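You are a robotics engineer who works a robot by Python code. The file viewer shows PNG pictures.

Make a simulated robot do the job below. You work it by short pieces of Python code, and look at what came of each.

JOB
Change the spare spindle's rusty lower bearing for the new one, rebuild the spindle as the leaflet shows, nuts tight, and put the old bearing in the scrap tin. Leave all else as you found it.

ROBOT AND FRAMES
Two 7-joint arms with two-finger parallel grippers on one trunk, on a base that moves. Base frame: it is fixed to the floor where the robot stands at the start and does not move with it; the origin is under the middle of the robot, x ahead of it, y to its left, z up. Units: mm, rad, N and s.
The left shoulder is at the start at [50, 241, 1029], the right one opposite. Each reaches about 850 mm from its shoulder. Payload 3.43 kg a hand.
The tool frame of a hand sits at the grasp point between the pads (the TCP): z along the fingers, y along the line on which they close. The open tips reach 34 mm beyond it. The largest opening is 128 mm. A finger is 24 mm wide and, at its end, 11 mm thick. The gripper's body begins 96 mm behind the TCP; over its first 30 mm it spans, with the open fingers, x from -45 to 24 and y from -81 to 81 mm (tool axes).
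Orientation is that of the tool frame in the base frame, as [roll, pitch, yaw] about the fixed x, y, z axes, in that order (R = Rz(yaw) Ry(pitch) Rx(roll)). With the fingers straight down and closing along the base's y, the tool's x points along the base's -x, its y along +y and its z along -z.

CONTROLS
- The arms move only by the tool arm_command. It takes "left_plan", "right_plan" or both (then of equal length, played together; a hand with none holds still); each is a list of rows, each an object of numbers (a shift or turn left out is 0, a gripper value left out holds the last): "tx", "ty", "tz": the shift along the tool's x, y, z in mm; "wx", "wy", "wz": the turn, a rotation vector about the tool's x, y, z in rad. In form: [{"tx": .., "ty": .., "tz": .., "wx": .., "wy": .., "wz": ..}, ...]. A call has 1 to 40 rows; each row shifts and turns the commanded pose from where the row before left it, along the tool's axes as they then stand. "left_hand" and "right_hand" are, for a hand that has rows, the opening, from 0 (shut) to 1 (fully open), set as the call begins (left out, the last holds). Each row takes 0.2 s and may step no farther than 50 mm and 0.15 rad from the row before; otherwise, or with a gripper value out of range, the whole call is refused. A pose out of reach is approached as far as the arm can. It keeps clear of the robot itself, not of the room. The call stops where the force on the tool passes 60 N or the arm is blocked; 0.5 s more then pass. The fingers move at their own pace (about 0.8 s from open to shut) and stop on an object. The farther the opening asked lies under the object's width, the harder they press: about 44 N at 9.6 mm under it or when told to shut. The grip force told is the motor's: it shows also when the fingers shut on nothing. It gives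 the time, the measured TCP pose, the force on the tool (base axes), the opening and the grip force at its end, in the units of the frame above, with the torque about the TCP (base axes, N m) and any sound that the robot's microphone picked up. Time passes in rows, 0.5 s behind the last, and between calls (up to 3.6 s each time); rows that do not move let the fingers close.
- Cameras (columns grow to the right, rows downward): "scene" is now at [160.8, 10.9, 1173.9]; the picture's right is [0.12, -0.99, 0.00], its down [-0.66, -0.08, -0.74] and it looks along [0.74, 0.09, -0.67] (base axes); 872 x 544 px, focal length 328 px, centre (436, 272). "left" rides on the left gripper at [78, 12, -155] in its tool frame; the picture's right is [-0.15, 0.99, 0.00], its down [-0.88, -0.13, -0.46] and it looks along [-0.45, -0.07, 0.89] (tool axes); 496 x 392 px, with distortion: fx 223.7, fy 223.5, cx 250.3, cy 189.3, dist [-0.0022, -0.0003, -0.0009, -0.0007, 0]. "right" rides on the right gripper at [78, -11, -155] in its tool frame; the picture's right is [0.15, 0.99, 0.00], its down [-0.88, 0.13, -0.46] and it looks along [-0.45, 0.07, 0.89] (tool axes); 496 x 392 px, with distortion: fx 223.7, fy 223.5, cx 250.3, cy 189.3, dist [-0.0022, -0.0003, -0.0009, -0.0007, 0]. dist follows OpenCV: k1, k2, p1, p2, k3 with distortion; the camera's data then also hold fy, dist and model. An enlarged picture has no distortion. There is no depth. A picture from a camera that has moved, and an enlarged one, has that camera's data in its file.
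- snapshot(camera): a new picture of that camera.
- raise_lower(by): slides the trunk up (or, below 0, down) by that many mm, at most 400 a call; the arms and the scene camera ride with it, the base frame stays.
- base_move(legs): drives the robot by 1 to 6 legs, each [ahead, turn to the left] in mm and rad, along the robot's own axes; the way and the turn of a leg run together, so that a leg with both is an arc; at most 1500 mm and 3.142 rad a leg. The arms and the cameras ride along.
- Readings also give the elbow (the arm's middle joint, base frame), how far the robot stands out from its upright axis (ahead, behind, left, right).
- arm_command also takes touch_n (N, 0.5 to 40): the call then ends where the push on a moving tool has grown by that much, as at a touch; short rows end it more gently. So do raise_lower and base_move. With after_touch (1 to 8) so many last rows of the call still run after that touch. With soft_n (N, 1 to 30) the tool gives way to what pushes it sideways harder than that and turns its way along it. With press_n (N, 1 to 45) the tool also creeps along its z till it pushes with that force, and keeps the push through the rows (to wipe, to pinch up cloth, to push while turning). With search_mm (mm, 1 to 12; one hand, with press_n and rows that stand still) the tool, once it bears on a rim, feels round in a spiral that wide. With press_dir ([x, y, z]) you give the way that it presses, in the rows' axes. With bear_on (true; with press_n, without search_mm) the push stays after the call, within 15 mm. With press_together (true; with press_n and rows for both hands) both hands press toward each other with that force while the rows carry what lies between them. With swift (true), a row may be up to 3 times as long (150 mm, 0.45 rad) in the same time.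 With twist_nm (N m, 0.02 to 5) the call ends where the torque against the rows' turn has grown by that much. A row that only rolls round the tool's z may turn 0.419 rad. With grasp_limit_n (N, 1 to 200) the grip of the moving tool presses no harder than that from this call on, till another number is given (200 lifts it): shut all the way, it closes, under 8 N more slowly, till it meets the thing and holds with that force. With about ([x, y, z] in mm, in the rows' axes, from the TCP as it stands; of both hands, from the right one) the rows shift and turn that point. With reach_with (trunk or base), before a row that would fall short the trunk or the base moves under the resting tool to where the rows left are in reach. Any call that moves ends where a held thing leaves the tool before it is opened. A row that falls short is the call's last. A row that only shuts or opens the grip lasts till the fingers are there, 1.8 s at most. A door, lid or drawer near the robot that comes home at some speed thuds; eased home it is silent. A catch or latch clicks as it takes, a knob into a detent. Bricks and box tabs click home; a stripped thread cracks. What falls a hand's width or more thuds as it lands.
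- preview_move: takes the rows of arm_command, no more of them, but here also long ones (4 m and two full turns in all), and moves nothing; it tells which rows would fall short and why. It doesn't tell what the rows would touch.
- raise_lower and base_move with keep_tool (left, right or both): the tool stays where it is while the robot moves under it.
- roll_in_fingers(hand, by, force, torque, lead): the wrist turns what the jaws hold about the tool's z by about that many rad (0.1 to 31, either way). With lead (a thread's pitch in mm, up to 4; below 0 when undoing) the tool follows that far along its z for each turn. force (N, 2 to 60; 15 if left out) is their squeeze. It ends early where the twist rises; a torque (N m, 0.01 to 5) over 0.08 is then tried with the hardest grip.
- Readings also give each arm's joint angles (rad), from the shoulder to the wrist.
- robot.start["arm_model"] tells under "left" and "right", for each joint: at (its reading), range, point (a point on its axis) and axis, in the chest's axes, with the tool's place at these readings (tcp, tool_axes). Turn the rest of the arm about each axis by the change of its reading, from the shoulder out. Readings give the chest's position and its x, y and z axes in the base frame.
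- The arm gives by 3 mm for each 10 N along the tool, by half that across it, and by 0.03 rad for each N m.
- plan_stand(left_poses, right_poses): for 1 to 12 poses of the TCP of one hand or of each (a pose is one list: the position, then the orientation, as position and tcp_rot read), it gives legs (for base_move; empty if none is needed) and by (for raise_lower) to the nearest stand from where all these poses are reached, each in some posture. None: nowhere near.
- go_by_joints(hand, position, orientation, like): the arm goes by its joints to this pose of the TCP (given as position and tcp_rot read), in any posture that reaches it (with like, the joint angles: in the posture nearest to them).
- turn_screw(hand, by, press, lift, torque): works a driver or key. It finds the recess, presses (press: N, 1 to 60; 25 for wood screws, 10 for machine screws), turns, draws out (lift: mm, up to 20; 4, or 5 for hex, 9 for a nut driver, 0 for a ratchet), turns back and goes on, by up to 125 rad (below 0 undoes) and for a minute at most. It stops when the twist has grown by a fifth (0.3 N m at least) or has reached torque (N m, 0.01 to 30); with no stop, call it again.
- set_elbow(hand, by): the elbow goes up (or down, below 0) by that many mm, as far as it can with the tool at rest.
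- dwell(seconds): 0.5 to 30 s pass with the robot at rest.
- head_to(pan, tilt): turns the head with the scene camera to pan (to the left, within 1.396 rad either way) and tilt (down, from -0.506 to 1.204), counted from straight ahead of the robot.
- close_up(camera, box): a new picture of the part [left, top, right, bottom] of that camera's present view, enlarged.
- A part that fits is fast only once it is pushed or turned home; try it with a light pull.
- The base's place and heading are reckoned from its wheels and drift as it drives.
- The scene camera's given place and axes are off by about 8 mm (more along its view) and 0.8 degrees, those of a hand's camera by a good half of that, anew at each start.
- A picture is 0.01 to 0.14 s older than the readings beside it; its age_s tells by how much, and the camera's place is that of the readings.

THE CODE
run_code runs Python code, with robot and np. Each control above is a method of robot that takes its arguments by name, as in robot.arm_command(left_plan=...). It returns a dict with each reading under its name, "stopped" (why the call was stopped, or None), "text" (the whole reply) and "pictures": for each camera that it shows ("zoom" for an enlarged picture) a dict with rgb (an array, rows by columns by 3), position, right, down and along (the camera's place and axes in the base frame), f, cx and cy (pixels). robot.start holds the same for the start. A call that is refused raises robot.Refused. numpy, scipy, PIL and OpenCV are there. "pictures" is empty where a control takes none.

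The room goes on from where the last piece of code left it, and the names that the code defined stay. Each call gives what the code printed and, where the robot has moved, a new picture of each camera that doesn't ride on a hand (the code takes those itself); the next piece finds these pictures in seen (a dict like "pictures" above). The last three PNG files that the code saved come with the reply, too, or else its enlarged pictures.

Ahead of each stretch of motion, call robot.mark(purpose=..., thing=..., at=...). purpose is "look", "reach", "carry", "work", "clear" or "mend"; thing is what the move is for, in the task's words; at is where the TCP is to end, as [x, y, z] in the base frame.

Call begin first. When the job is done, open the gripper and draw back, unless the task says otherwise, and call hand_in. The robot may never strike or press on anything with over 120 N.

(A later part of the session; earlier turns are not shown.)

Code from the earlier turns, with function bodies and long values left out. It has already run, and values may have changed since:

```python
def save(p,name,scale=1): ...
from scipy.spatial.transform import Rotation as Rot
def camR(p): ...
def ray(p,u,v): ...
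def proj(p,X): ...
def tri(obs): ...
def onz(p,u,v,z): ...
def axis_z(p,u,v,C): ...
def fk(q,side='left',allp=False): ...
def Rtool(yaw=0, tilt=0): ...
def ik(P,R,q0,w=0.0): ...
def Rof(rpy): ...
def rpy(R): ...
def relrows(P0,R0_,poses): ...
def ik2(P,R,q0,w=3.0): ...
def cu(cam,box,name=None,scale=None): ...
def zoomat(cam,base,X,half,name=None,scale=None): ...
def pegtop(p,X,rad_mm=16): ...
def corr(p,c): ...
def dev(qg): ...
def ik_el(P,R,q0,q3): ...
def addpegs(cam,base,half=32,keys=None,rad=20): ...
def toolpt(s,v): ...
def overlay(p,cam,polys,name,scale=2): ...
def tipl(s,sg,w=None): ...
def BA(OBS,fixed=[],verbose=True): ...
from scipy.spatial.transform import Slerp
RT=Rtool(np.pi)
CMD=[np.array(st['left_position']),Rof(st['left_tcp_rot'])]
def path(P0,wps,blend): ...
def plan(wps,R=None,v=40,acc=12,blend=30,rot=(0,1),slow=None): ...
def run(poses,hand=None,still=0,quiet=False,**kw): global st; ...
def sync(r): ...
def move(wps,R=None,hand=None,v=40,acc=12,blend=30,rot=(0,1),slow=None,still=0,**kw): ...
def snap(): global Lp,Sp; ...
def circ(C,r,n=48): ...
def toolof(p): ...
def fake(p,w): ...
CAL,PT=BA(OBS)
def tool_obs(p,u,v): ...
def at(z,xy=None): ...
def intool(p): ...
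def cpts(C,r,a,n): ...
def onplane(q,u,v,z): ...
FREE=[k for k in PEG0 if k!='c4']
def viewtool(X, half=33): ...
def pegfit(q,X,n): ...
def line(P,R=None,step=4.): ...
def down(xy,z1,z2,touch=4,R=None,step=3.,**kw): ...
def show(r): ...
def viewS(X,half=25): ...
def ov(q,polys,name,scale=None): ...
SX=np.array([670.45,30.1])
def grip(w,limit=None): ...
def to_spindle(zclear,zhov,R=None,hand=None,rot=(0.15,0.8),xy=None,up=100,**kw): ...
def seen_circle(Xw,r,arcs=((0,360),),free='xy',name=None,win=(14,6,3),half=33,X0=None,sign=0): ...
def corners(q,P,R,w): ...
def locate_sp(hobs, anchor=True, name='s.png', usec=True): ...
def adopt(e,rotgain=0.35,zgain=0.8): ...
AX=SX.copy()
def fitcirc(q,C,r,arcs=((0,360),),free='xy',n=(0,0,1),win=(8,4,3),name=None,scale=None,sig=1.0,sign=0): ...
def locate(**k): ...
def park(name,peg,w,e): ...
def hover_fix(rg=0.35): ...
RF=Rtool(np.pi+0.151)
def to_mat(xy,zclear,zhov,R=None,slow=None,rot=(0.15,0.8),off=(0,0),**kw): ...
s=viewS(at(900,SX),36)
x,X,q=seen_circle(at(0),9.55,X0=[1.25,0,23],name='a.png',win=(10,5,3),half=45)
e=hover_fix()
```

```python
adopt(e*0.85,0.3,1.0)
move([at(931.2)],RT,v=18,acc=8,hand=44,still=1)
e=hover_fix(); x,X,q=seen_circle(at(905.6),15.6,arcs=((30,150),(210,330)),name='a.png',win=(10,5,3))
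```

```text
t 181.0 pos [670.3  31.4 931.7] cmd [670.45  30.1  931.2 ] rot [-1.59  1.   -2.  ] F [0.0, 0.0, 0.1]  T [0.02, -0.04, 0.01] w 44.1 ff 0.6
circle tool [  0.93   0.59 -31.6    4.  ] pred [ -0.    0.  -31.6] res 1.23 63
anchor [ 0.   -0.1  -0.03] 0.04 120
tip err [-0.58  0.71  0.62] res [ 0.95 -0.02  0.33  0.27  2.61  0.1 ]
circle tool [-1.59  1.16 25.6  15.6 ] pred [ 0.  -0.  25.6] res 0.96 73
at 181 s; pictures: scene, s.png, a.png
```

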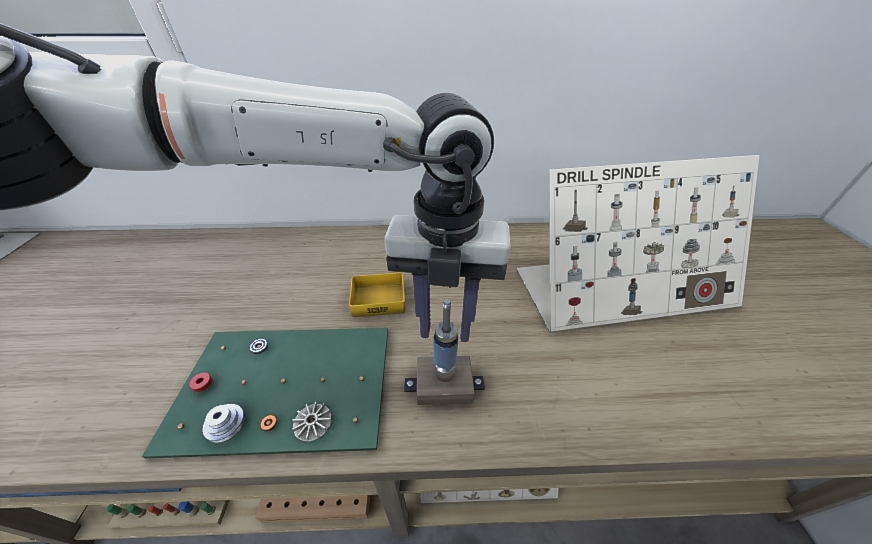

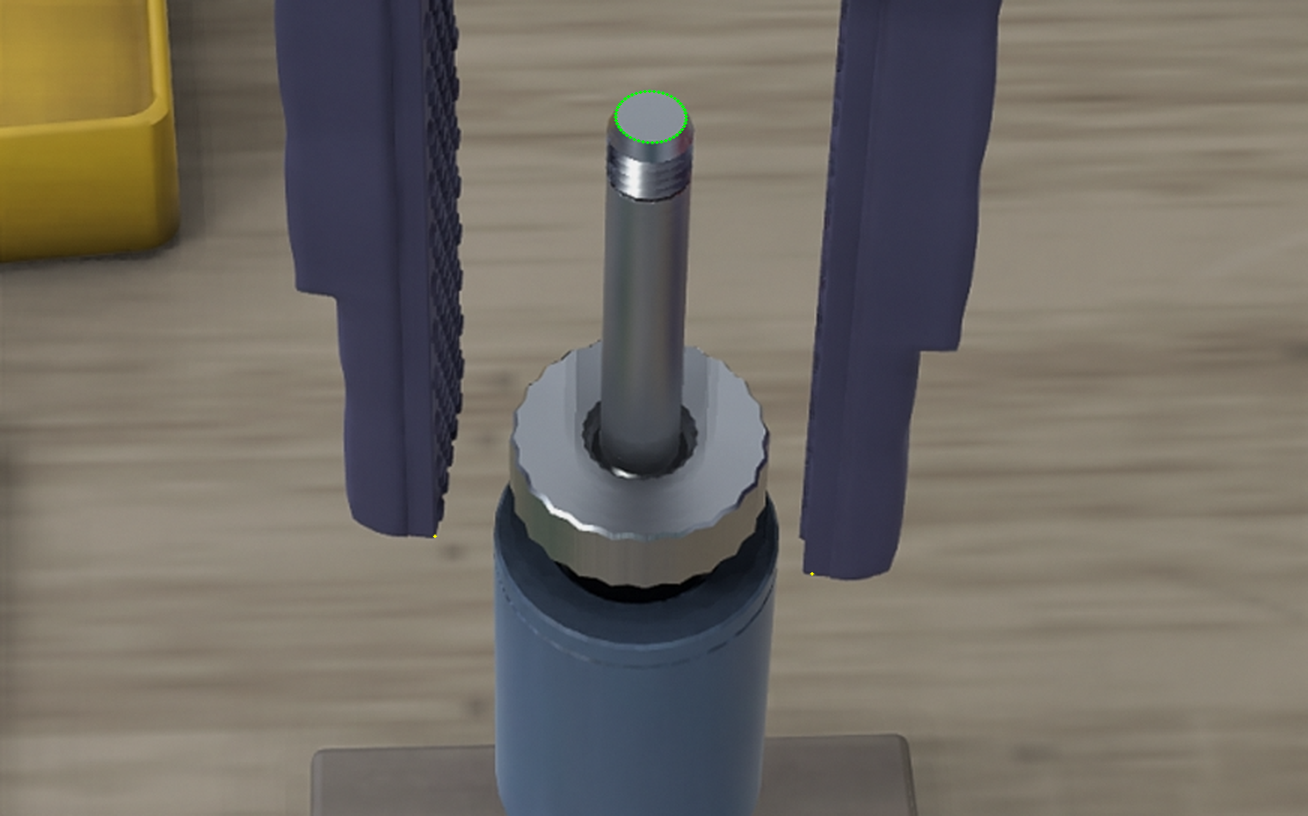

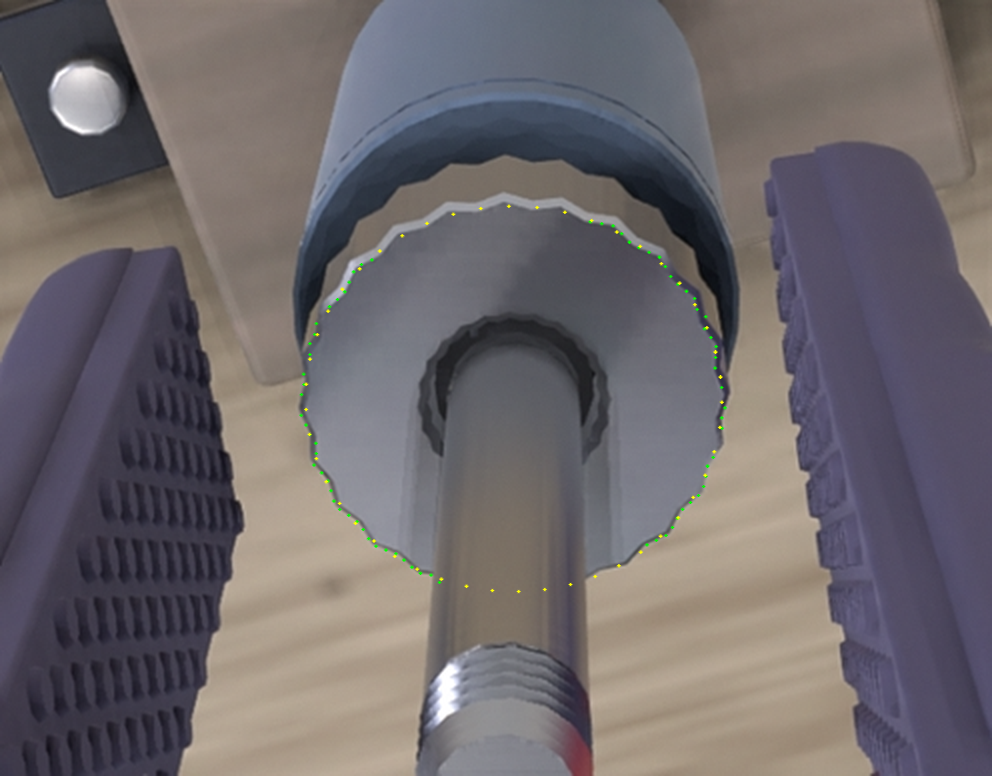

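```python
e=locate_sp([(at(905.8),x[:3])])
adopt(e*0.9,0.2,1.0)
move([at(931.2)],RT,still=2)
snap(); x,X,q=seen_circle(at(905.8),15.6,arcs=((30,150),(210,330)),name='a.png',win=(14,5,3)); e=locate_sp([(at(905.8),x[:3])])
```

```text
anchor [ 0.   -0.09 -0.03] 0.01 120
tip err [ 0.95  1.28 -1.28] res [ 0.09 -0.17 -0.64 -0.01  1.2  -0.13]
t 181.7 pos [671.3  30.5 933.2] cmd [670.45  30.1  931.2 ] rot [-1.59  2.   -1.  ] F [0.7, 0.2, 0.1] [0.09, 0.01, -0.06] T [0.02, 0.0, 0.02] w 44.1 ff 0.0
circle tool [-1.19 -0.59 25.4  15.6 ] pred [ 0.  -0.  25.4] res 1.07 73
anchor [ 0.    0.   -0.02] 0.0 120
tip err [ 1.12 -0.53 -0.1 ] res [ 0.36 -0.18  0.06 -0.03  0.69 -0.01]
at 182 s; pictures: scene, a.png, s.png
```

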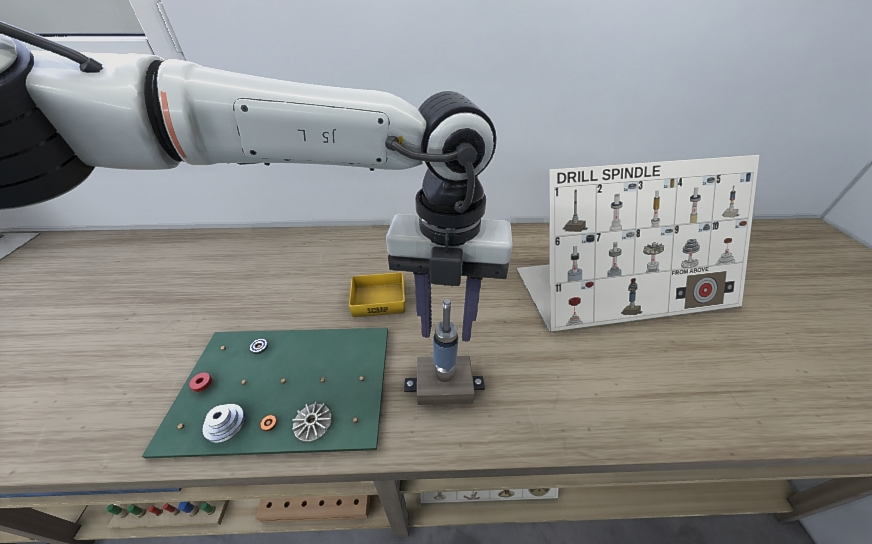

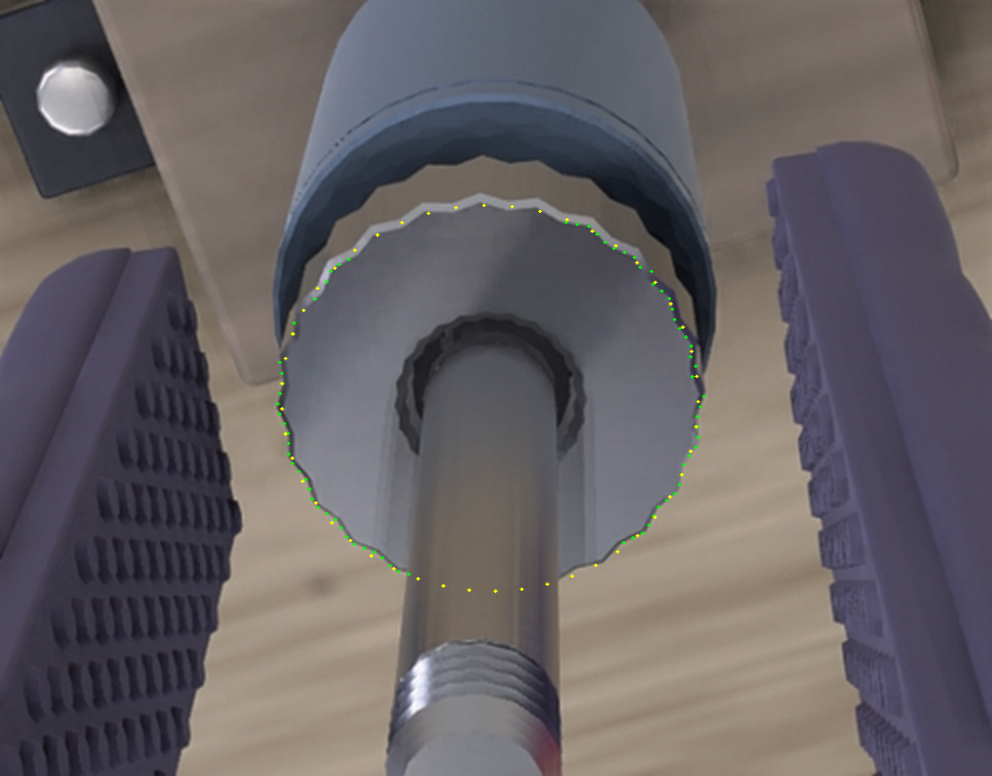

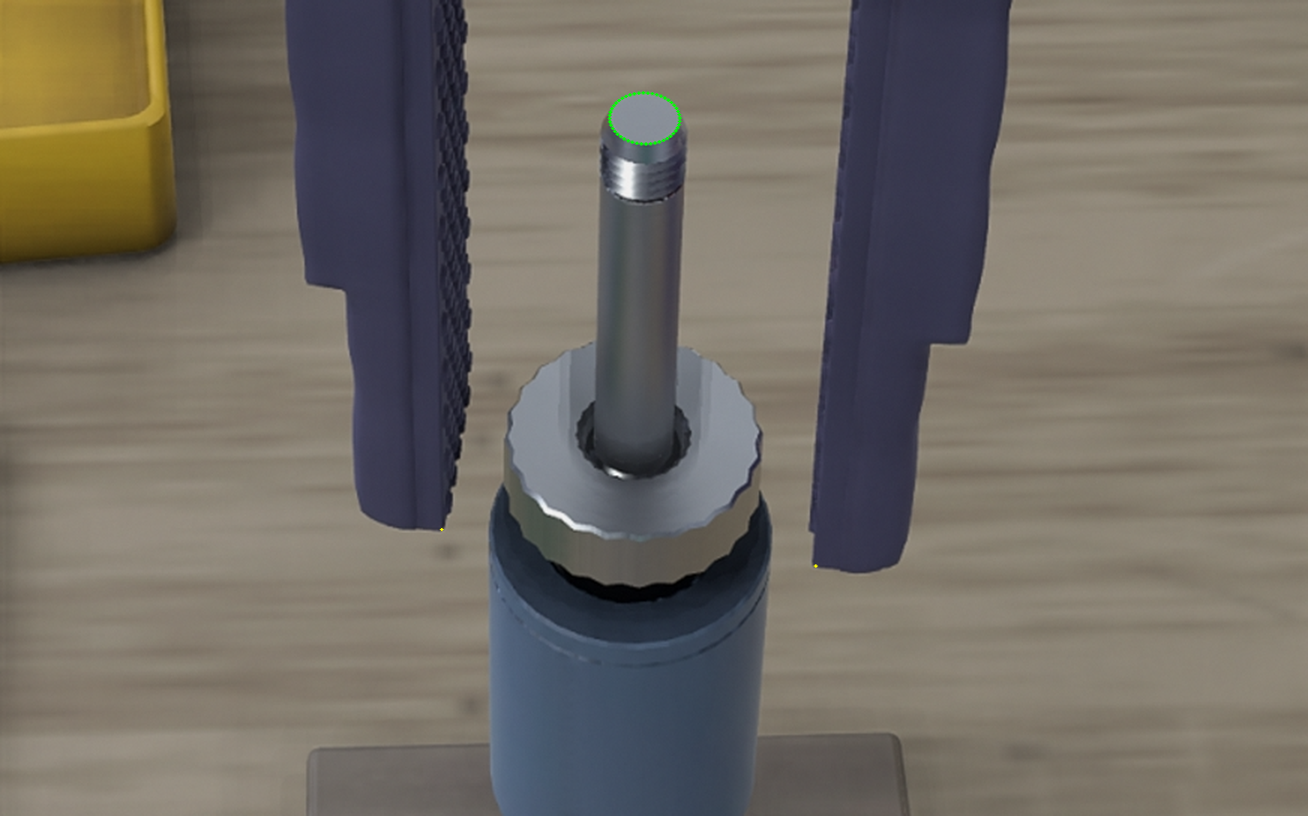

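```python
adopt(e*0.75,0.2,1.0)
move([at(931.2)],RT,still=3,hand=0,grasp_limit_n=18)
snap(); x,X,q=seen_circle(at(905.8),15.6,arcs=((-55,55),(125,155),(205,235)),name='a.png',win=(14,5,3))
s=viewS(at(905,SX),30); sN0=s
if np.linalg.norm(x[:2])<1.2:
    robot.mark(purpose='work',thing='knurled steel nut',at=at(940).tolist())
    r=robot.roll_in_fingers(hand='left',by=-31,force=18,torque=1.2,lead=-1.5); st=r
    show(r); print(r['left_tcp_rot'],r['left_joint angles'],r['stopped'])
    snap(); a=viewtool([0,0,20],40); save(a,'b.png',2); s=viewS(at(905,SX),30); ov(s,[circ(at(906.2),16)],'s.png')
```

```text
t 182.7 pos [669.8  30.6 932.8] cmd [670.45  30.1  931.2 ] rot [-3.59  1.   -2.  ] F [0.3, 0.0, -0.3] [-0.03, 0.27, -0.15] T [-0.03, -0.01, -0.01] w 30.9 ff 11.4
circle tool [-0.21 -0.16 25.4  15.6 ] pred [ 0.  -0.  25.4] res 0.98 54
t 256.0 pos [669.   29.2 937.4] cmd [670.45  30.1  931.2 ] rot [ -12.76  -16.94 1742.93] F [-0.1, -0.4, -0.7] [0.01, -0.04, -0.07] T [-0.03, 0.0, 0.02] w 48.2 ff 0.0
    ['fingers rolled: -17.453', 'strokes: 7']
[3.123, -0.001, 1.743] [1.71, 0.283, -1.621, 1.555, -1.454, 1.56, 3.011] None
at 256 s; pictures: scene, a.png, b.png, s.png
```

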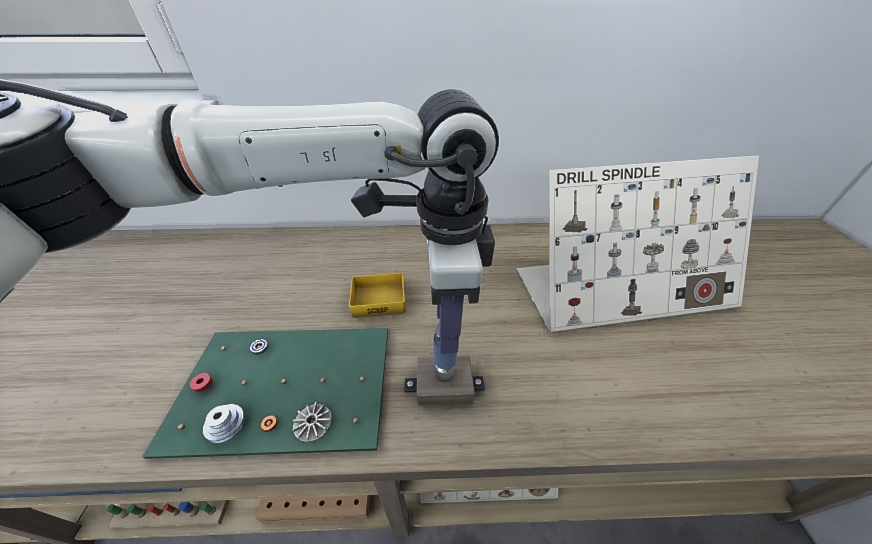

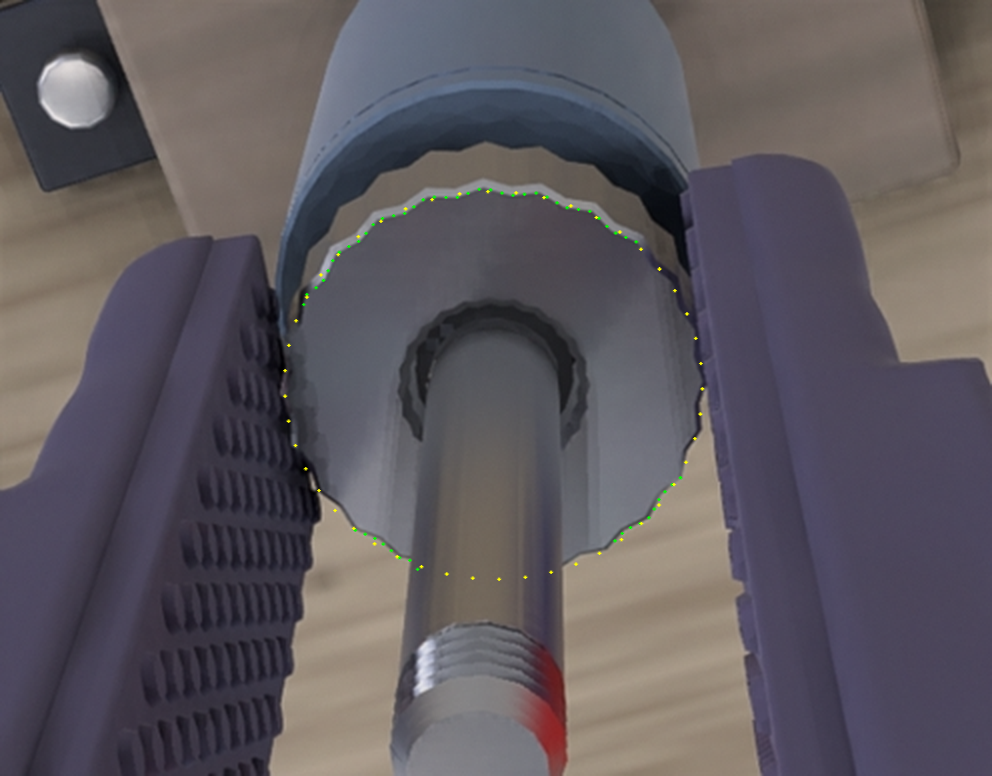

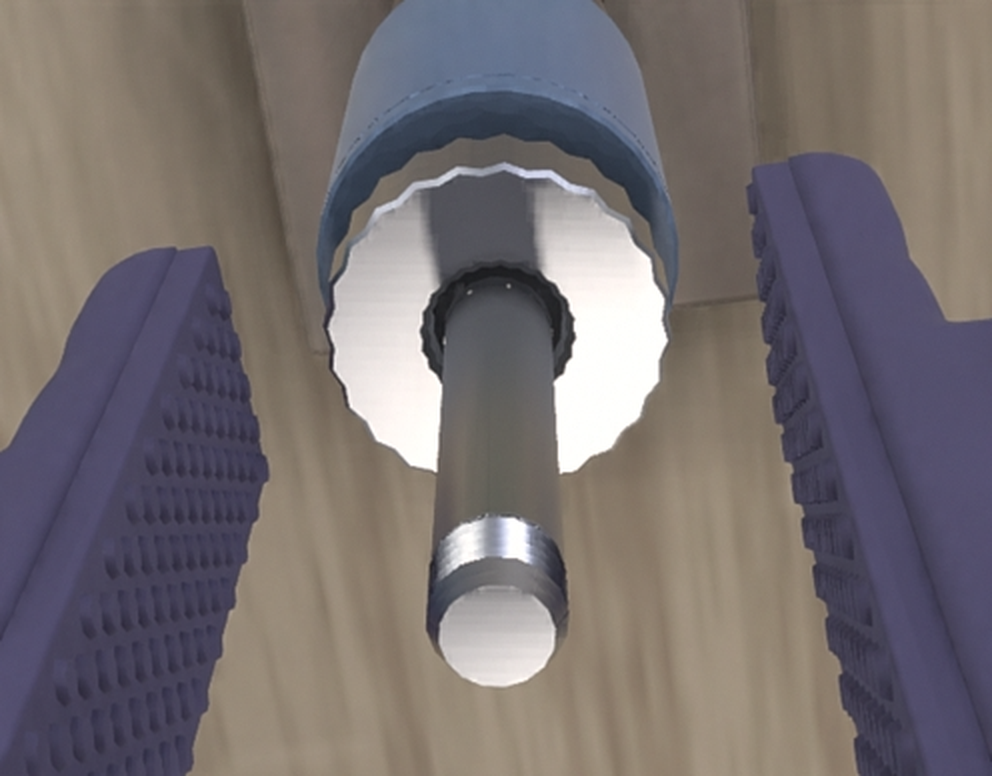

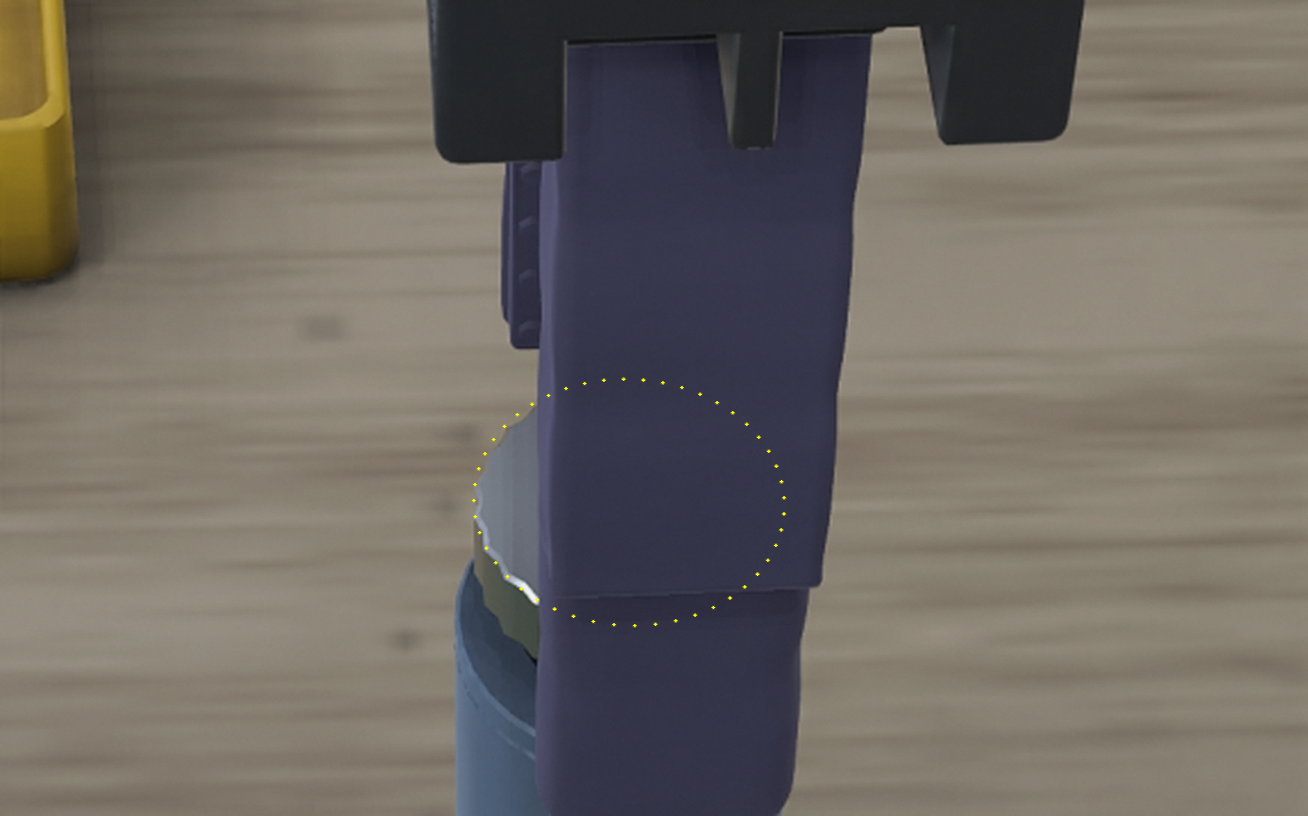

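```python
sync(st); P,R=toolof(Lp); print(P,rpy(R))
qa=a; n=CMD[1].T@[0,0,-1.]; c=onz(qa,498/2,328/2,31); print(c,fitcirc(qa,c,15.6,arcs=((30,150),(210,330)),n=n), CMD[1].T@(at(905.8)-CMD[0]))
CMD[0]=(CMD[0]+P)/2; CMD[1]=Slerp([0,1],Rot.from_matrix([CMD[1],R]))(0.5).as_matrix()
def rollrows(P1,R1,step=0.3,tiltfirst=True):
    # turn about the tool's axis in long rows; tilt and shift are taken out in a first short row
    n0=CMD[1][:,2]; n1=R1[:,2]; ax=np.cross(n0,n1); Ra=Rot.from_rotvec(ax).as_matrix()@CMD[1]
    w=Rot.from_matrix(Ra.T@R1).as_rotvec()[2]; n=int(np.ceil(abs(w)/step))
    return [(np.array(P1,float),Ra)]+[(np.array(P1,float),Ra@Rot.from_euler('z',w*(i+1)/n).as_matrix()) for i in range(n)]
robot.mark(purpose='mend',thing='knurled steel nut',at=at(931.2).tolist())
run(rollrows(at(931.2),RT),still=1)
snap(); x,X,q=seen_circle(at(905.8),15.6,arcs=((30,150),(210,330)),name='a.png',win=(22,6,3)); e=locate_sp([(at(905.8),x[:3])])
s=viewS(at(905,SX),30); ov(s,[circ(at(906.2),16)],'b.png')
```

```text
[669.    30.3  935.25] [3.1227815067701346, -0.0029322565014144875, 1.7402875424145523]
[ 0.95 -0.1  31.  ] (array([ 0.46, -0.16, 31.  , 15.6 ]), 0.8515981003347192, 76) [ 0.61  0.99 31.62]
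t 257.8 pos [670.8  29.6 931.4] cmd [670.45  30.1  931.2 ] rot [ 0.59  3.   -1.  ] F [0.7, 0.6, -1.2]  T [-0.01, 0.01, 0.01] w 48.2 ff 0.0
circle tool [-1.32 -0.48 25.4  15.6 ] pred [-0.   0.  25.4] res 0.91 72
anchor [ 0.   -0.02  0.06] 0.01 120
tip err [ 1.02 -0.39 -0.64] res [ 0.18 -0.15  0.09  0.16  0.33 -0.18]
at 258 s; pictures: scene, a.png, s.png, b.png
```

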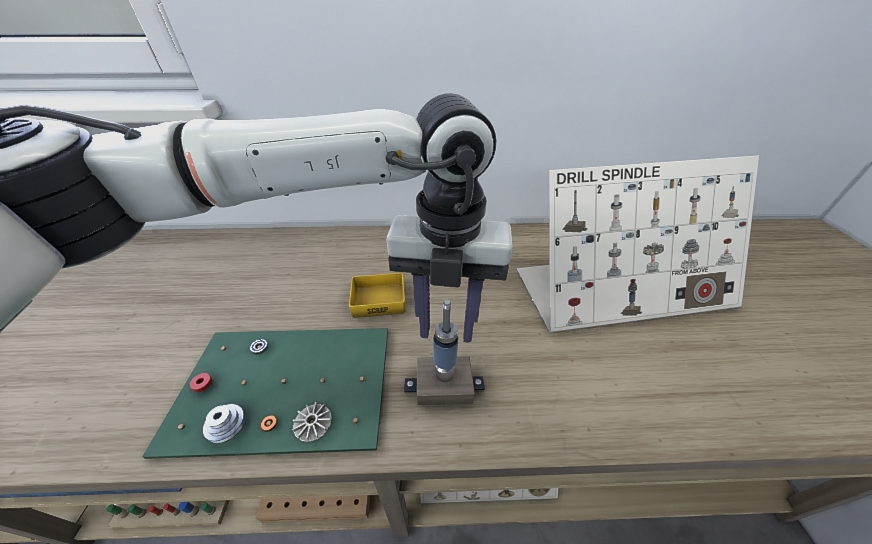

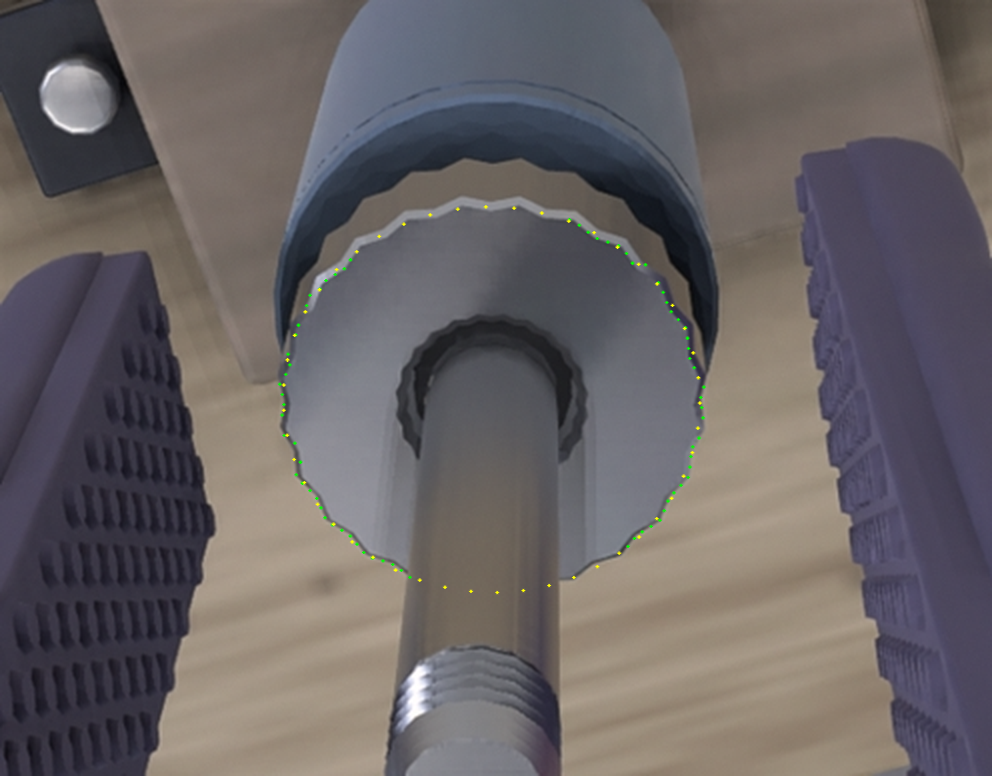

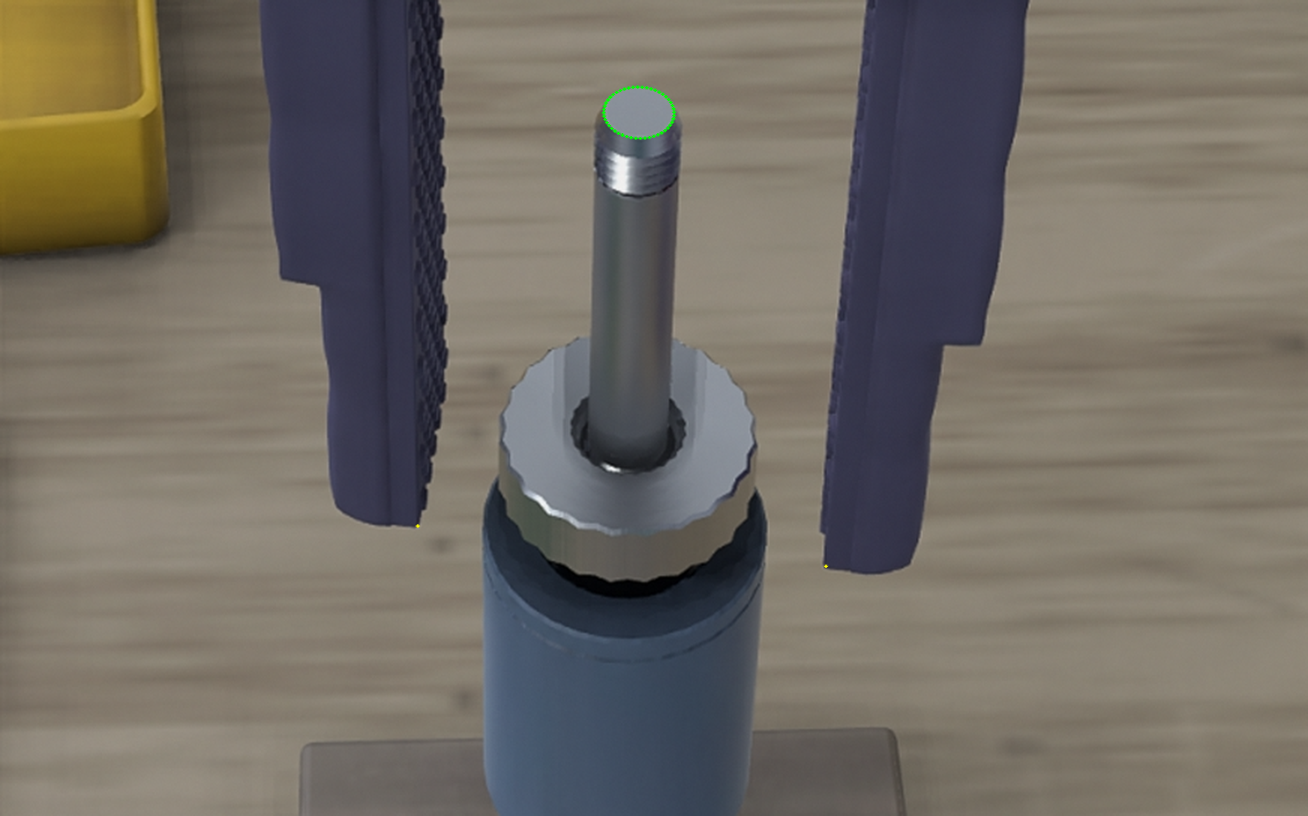

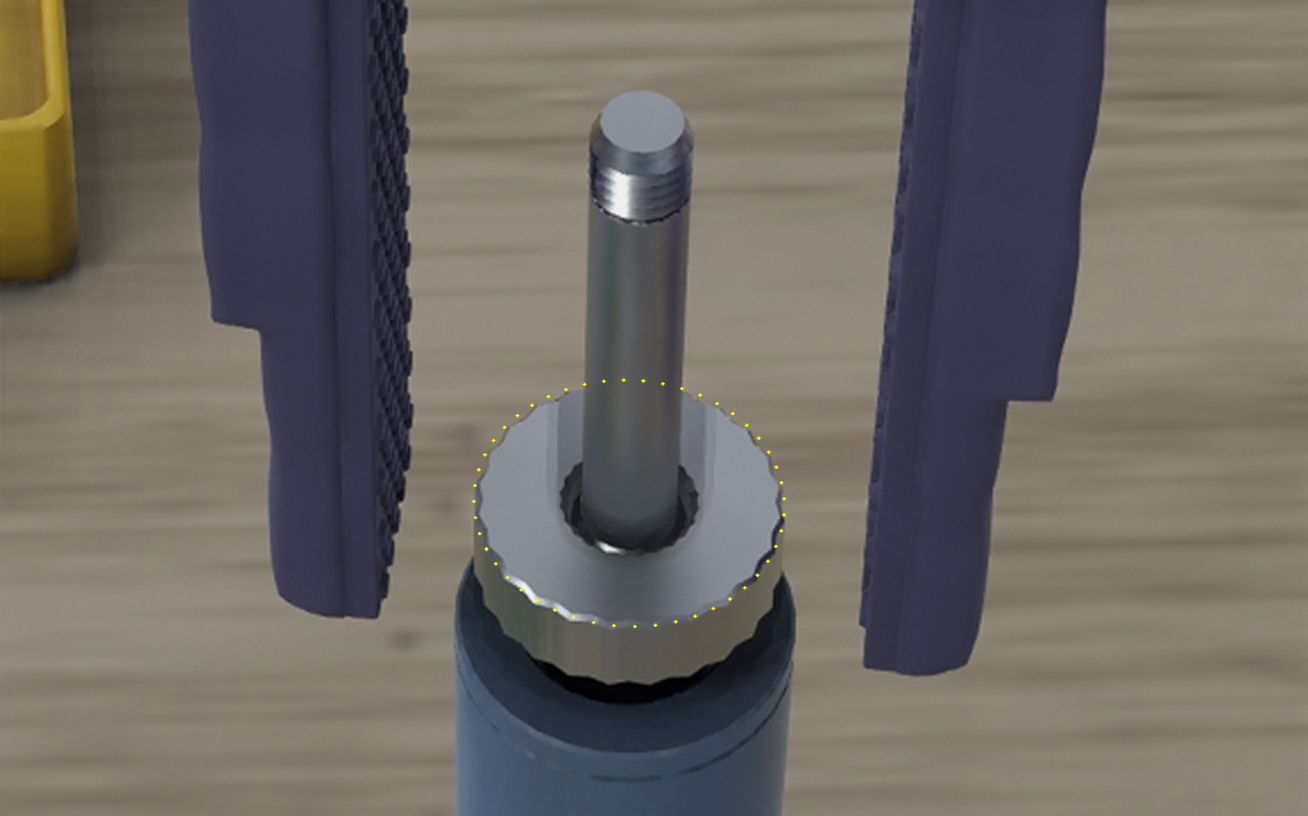

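```python
qA=q; sA_=s
adopt(e*0.8,0.3,1.0)
move([at(930.8)],RT,still=3,hand=0,grasp_limit_n=200)
snap(); x,X,qB_=seen_circle(at(905.8),15.6,arcs=((-55,55),(125,155),(205,235)),name='a.png',win=(14,5,3))
def twist(ang,step=0.1,lead=1.5,**kw):
    n=int(np.ceil(abs(ang)/step)); P0=CMD[0].copy(); R0=CMD[1].copy()
    ps=[(P0+R0[:,2]*lead*ang*(i+1)/n/6.2832,R0@Rot.from_euler('z',ang*(i+1)/n).as_matrix()) for i in range(n)]
    r=run(ps,quiet=True,**kw)
    if r['stopped']:
        w=Rot.from_matrix(R0.T@Rof(r['left_tcp_rot'])).as_rotvec()[2]
        if abs(ang)>3 and w*ang<0 and abs(w)>0.3: w+=np.sign(ang)*6.2832
        CMD[1]=R0@Rot.from_euler('z',w).as_matrix(); CMD[0]=P0+R0[:,2]*lead*w/6.2832; print('turned',w)
    show(r); return r
robot.mark(purpose='work',thing='knurled steel nut',at=at(931).tolist())
r=twist(-0.2,0.04,twist_nm=1.0,still=2)
snap(); qC=viewtool([0,0,25.4]); save(qC,'b.png',2); s=viewS(at(905,SX),30); save(s,'s.png',1.5)
```

```text
t 258.9 pos [669.6  29.9 930.7] cmd [670.45  30.1  930.8 ] rot [ 2.59  1.   -1.  ] F [0.7, 1.3, -0.2] [-0.23, 0.69, -0.18] T [0.01, 0.0, -0.05] w 30.4 ff 44.2
circle tool [-0.72 -0.22 25.   15.6 ] pred [-0. -0. 25.] res 0.90 54
t 260.4 pos [669.5  30.  930.8] cmd [670.45  30.1  930.85] rot [-2.74  0.47 -5.  ] F [-0.1, 2.8, 0.9] [-0.47, 2.69, -0.04] T [-0.04, 0.02, -0.18] w 30.4 ff 44.0
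at 260 s; pictures: scene, a.png, b.png, s.png
```

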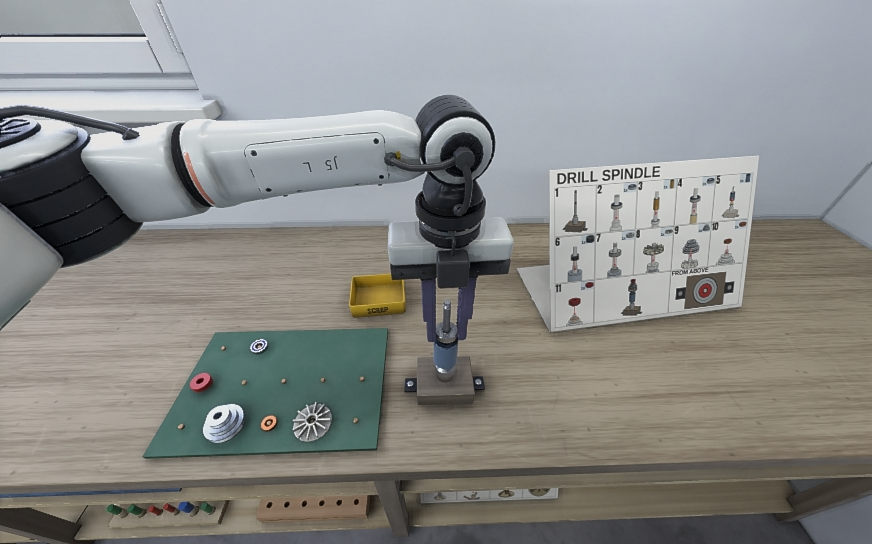

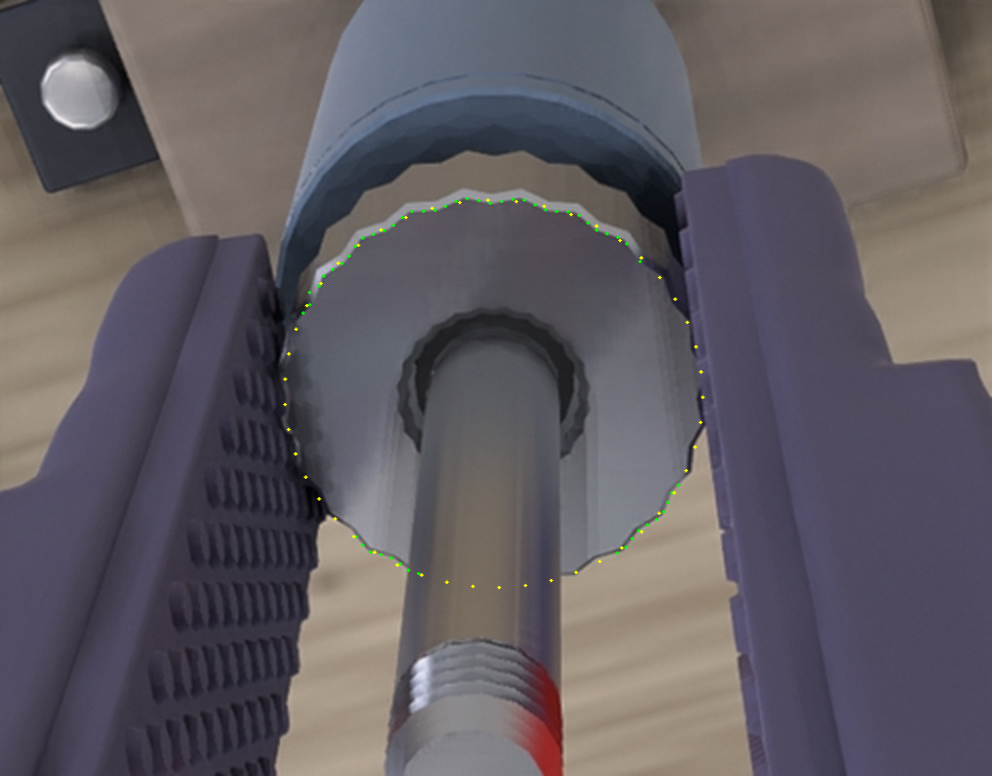

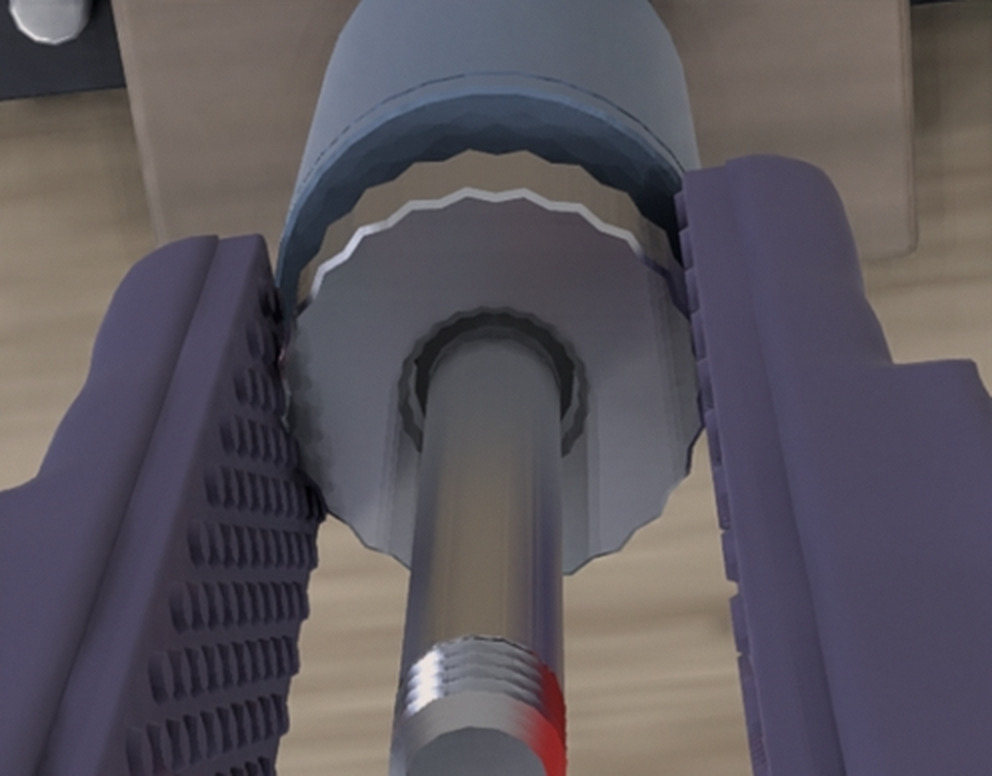

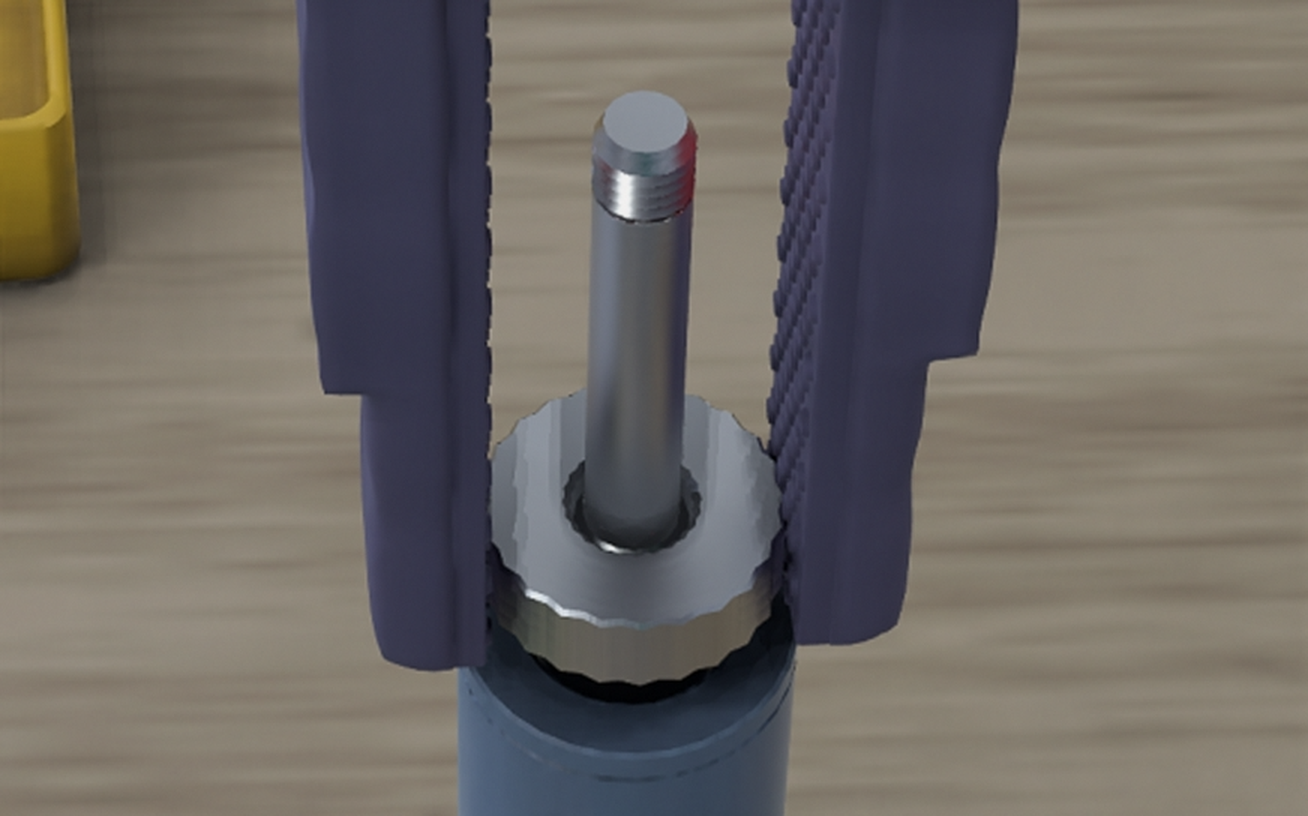

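```python
f0=viewS(at(815,SX),28); save(f0,'f0.png',1.5)
r=twist(-0.6,0.1,twist_nm=0.9,still=2)
snap(); qC=viewtool([0,0,25.4]); save(qC,'b.png',2); f1=viewS(at(815,SX),28); save(f1,'f1.png',1.5)
```

```text
t 262.2 pos [669.5  29.9 930.9] cmd [670.45  30.1  930.99] rot [-0.41 -0.43  1.  ] F [-1.3, 2.6, 1.2] [-0.58, 3.18, -0.35] T [-0.01, 0.01, -0.03] w 30.4 ff 44.3
at 262 s; pictures: scene, f0.png, b.png, f1.png
```

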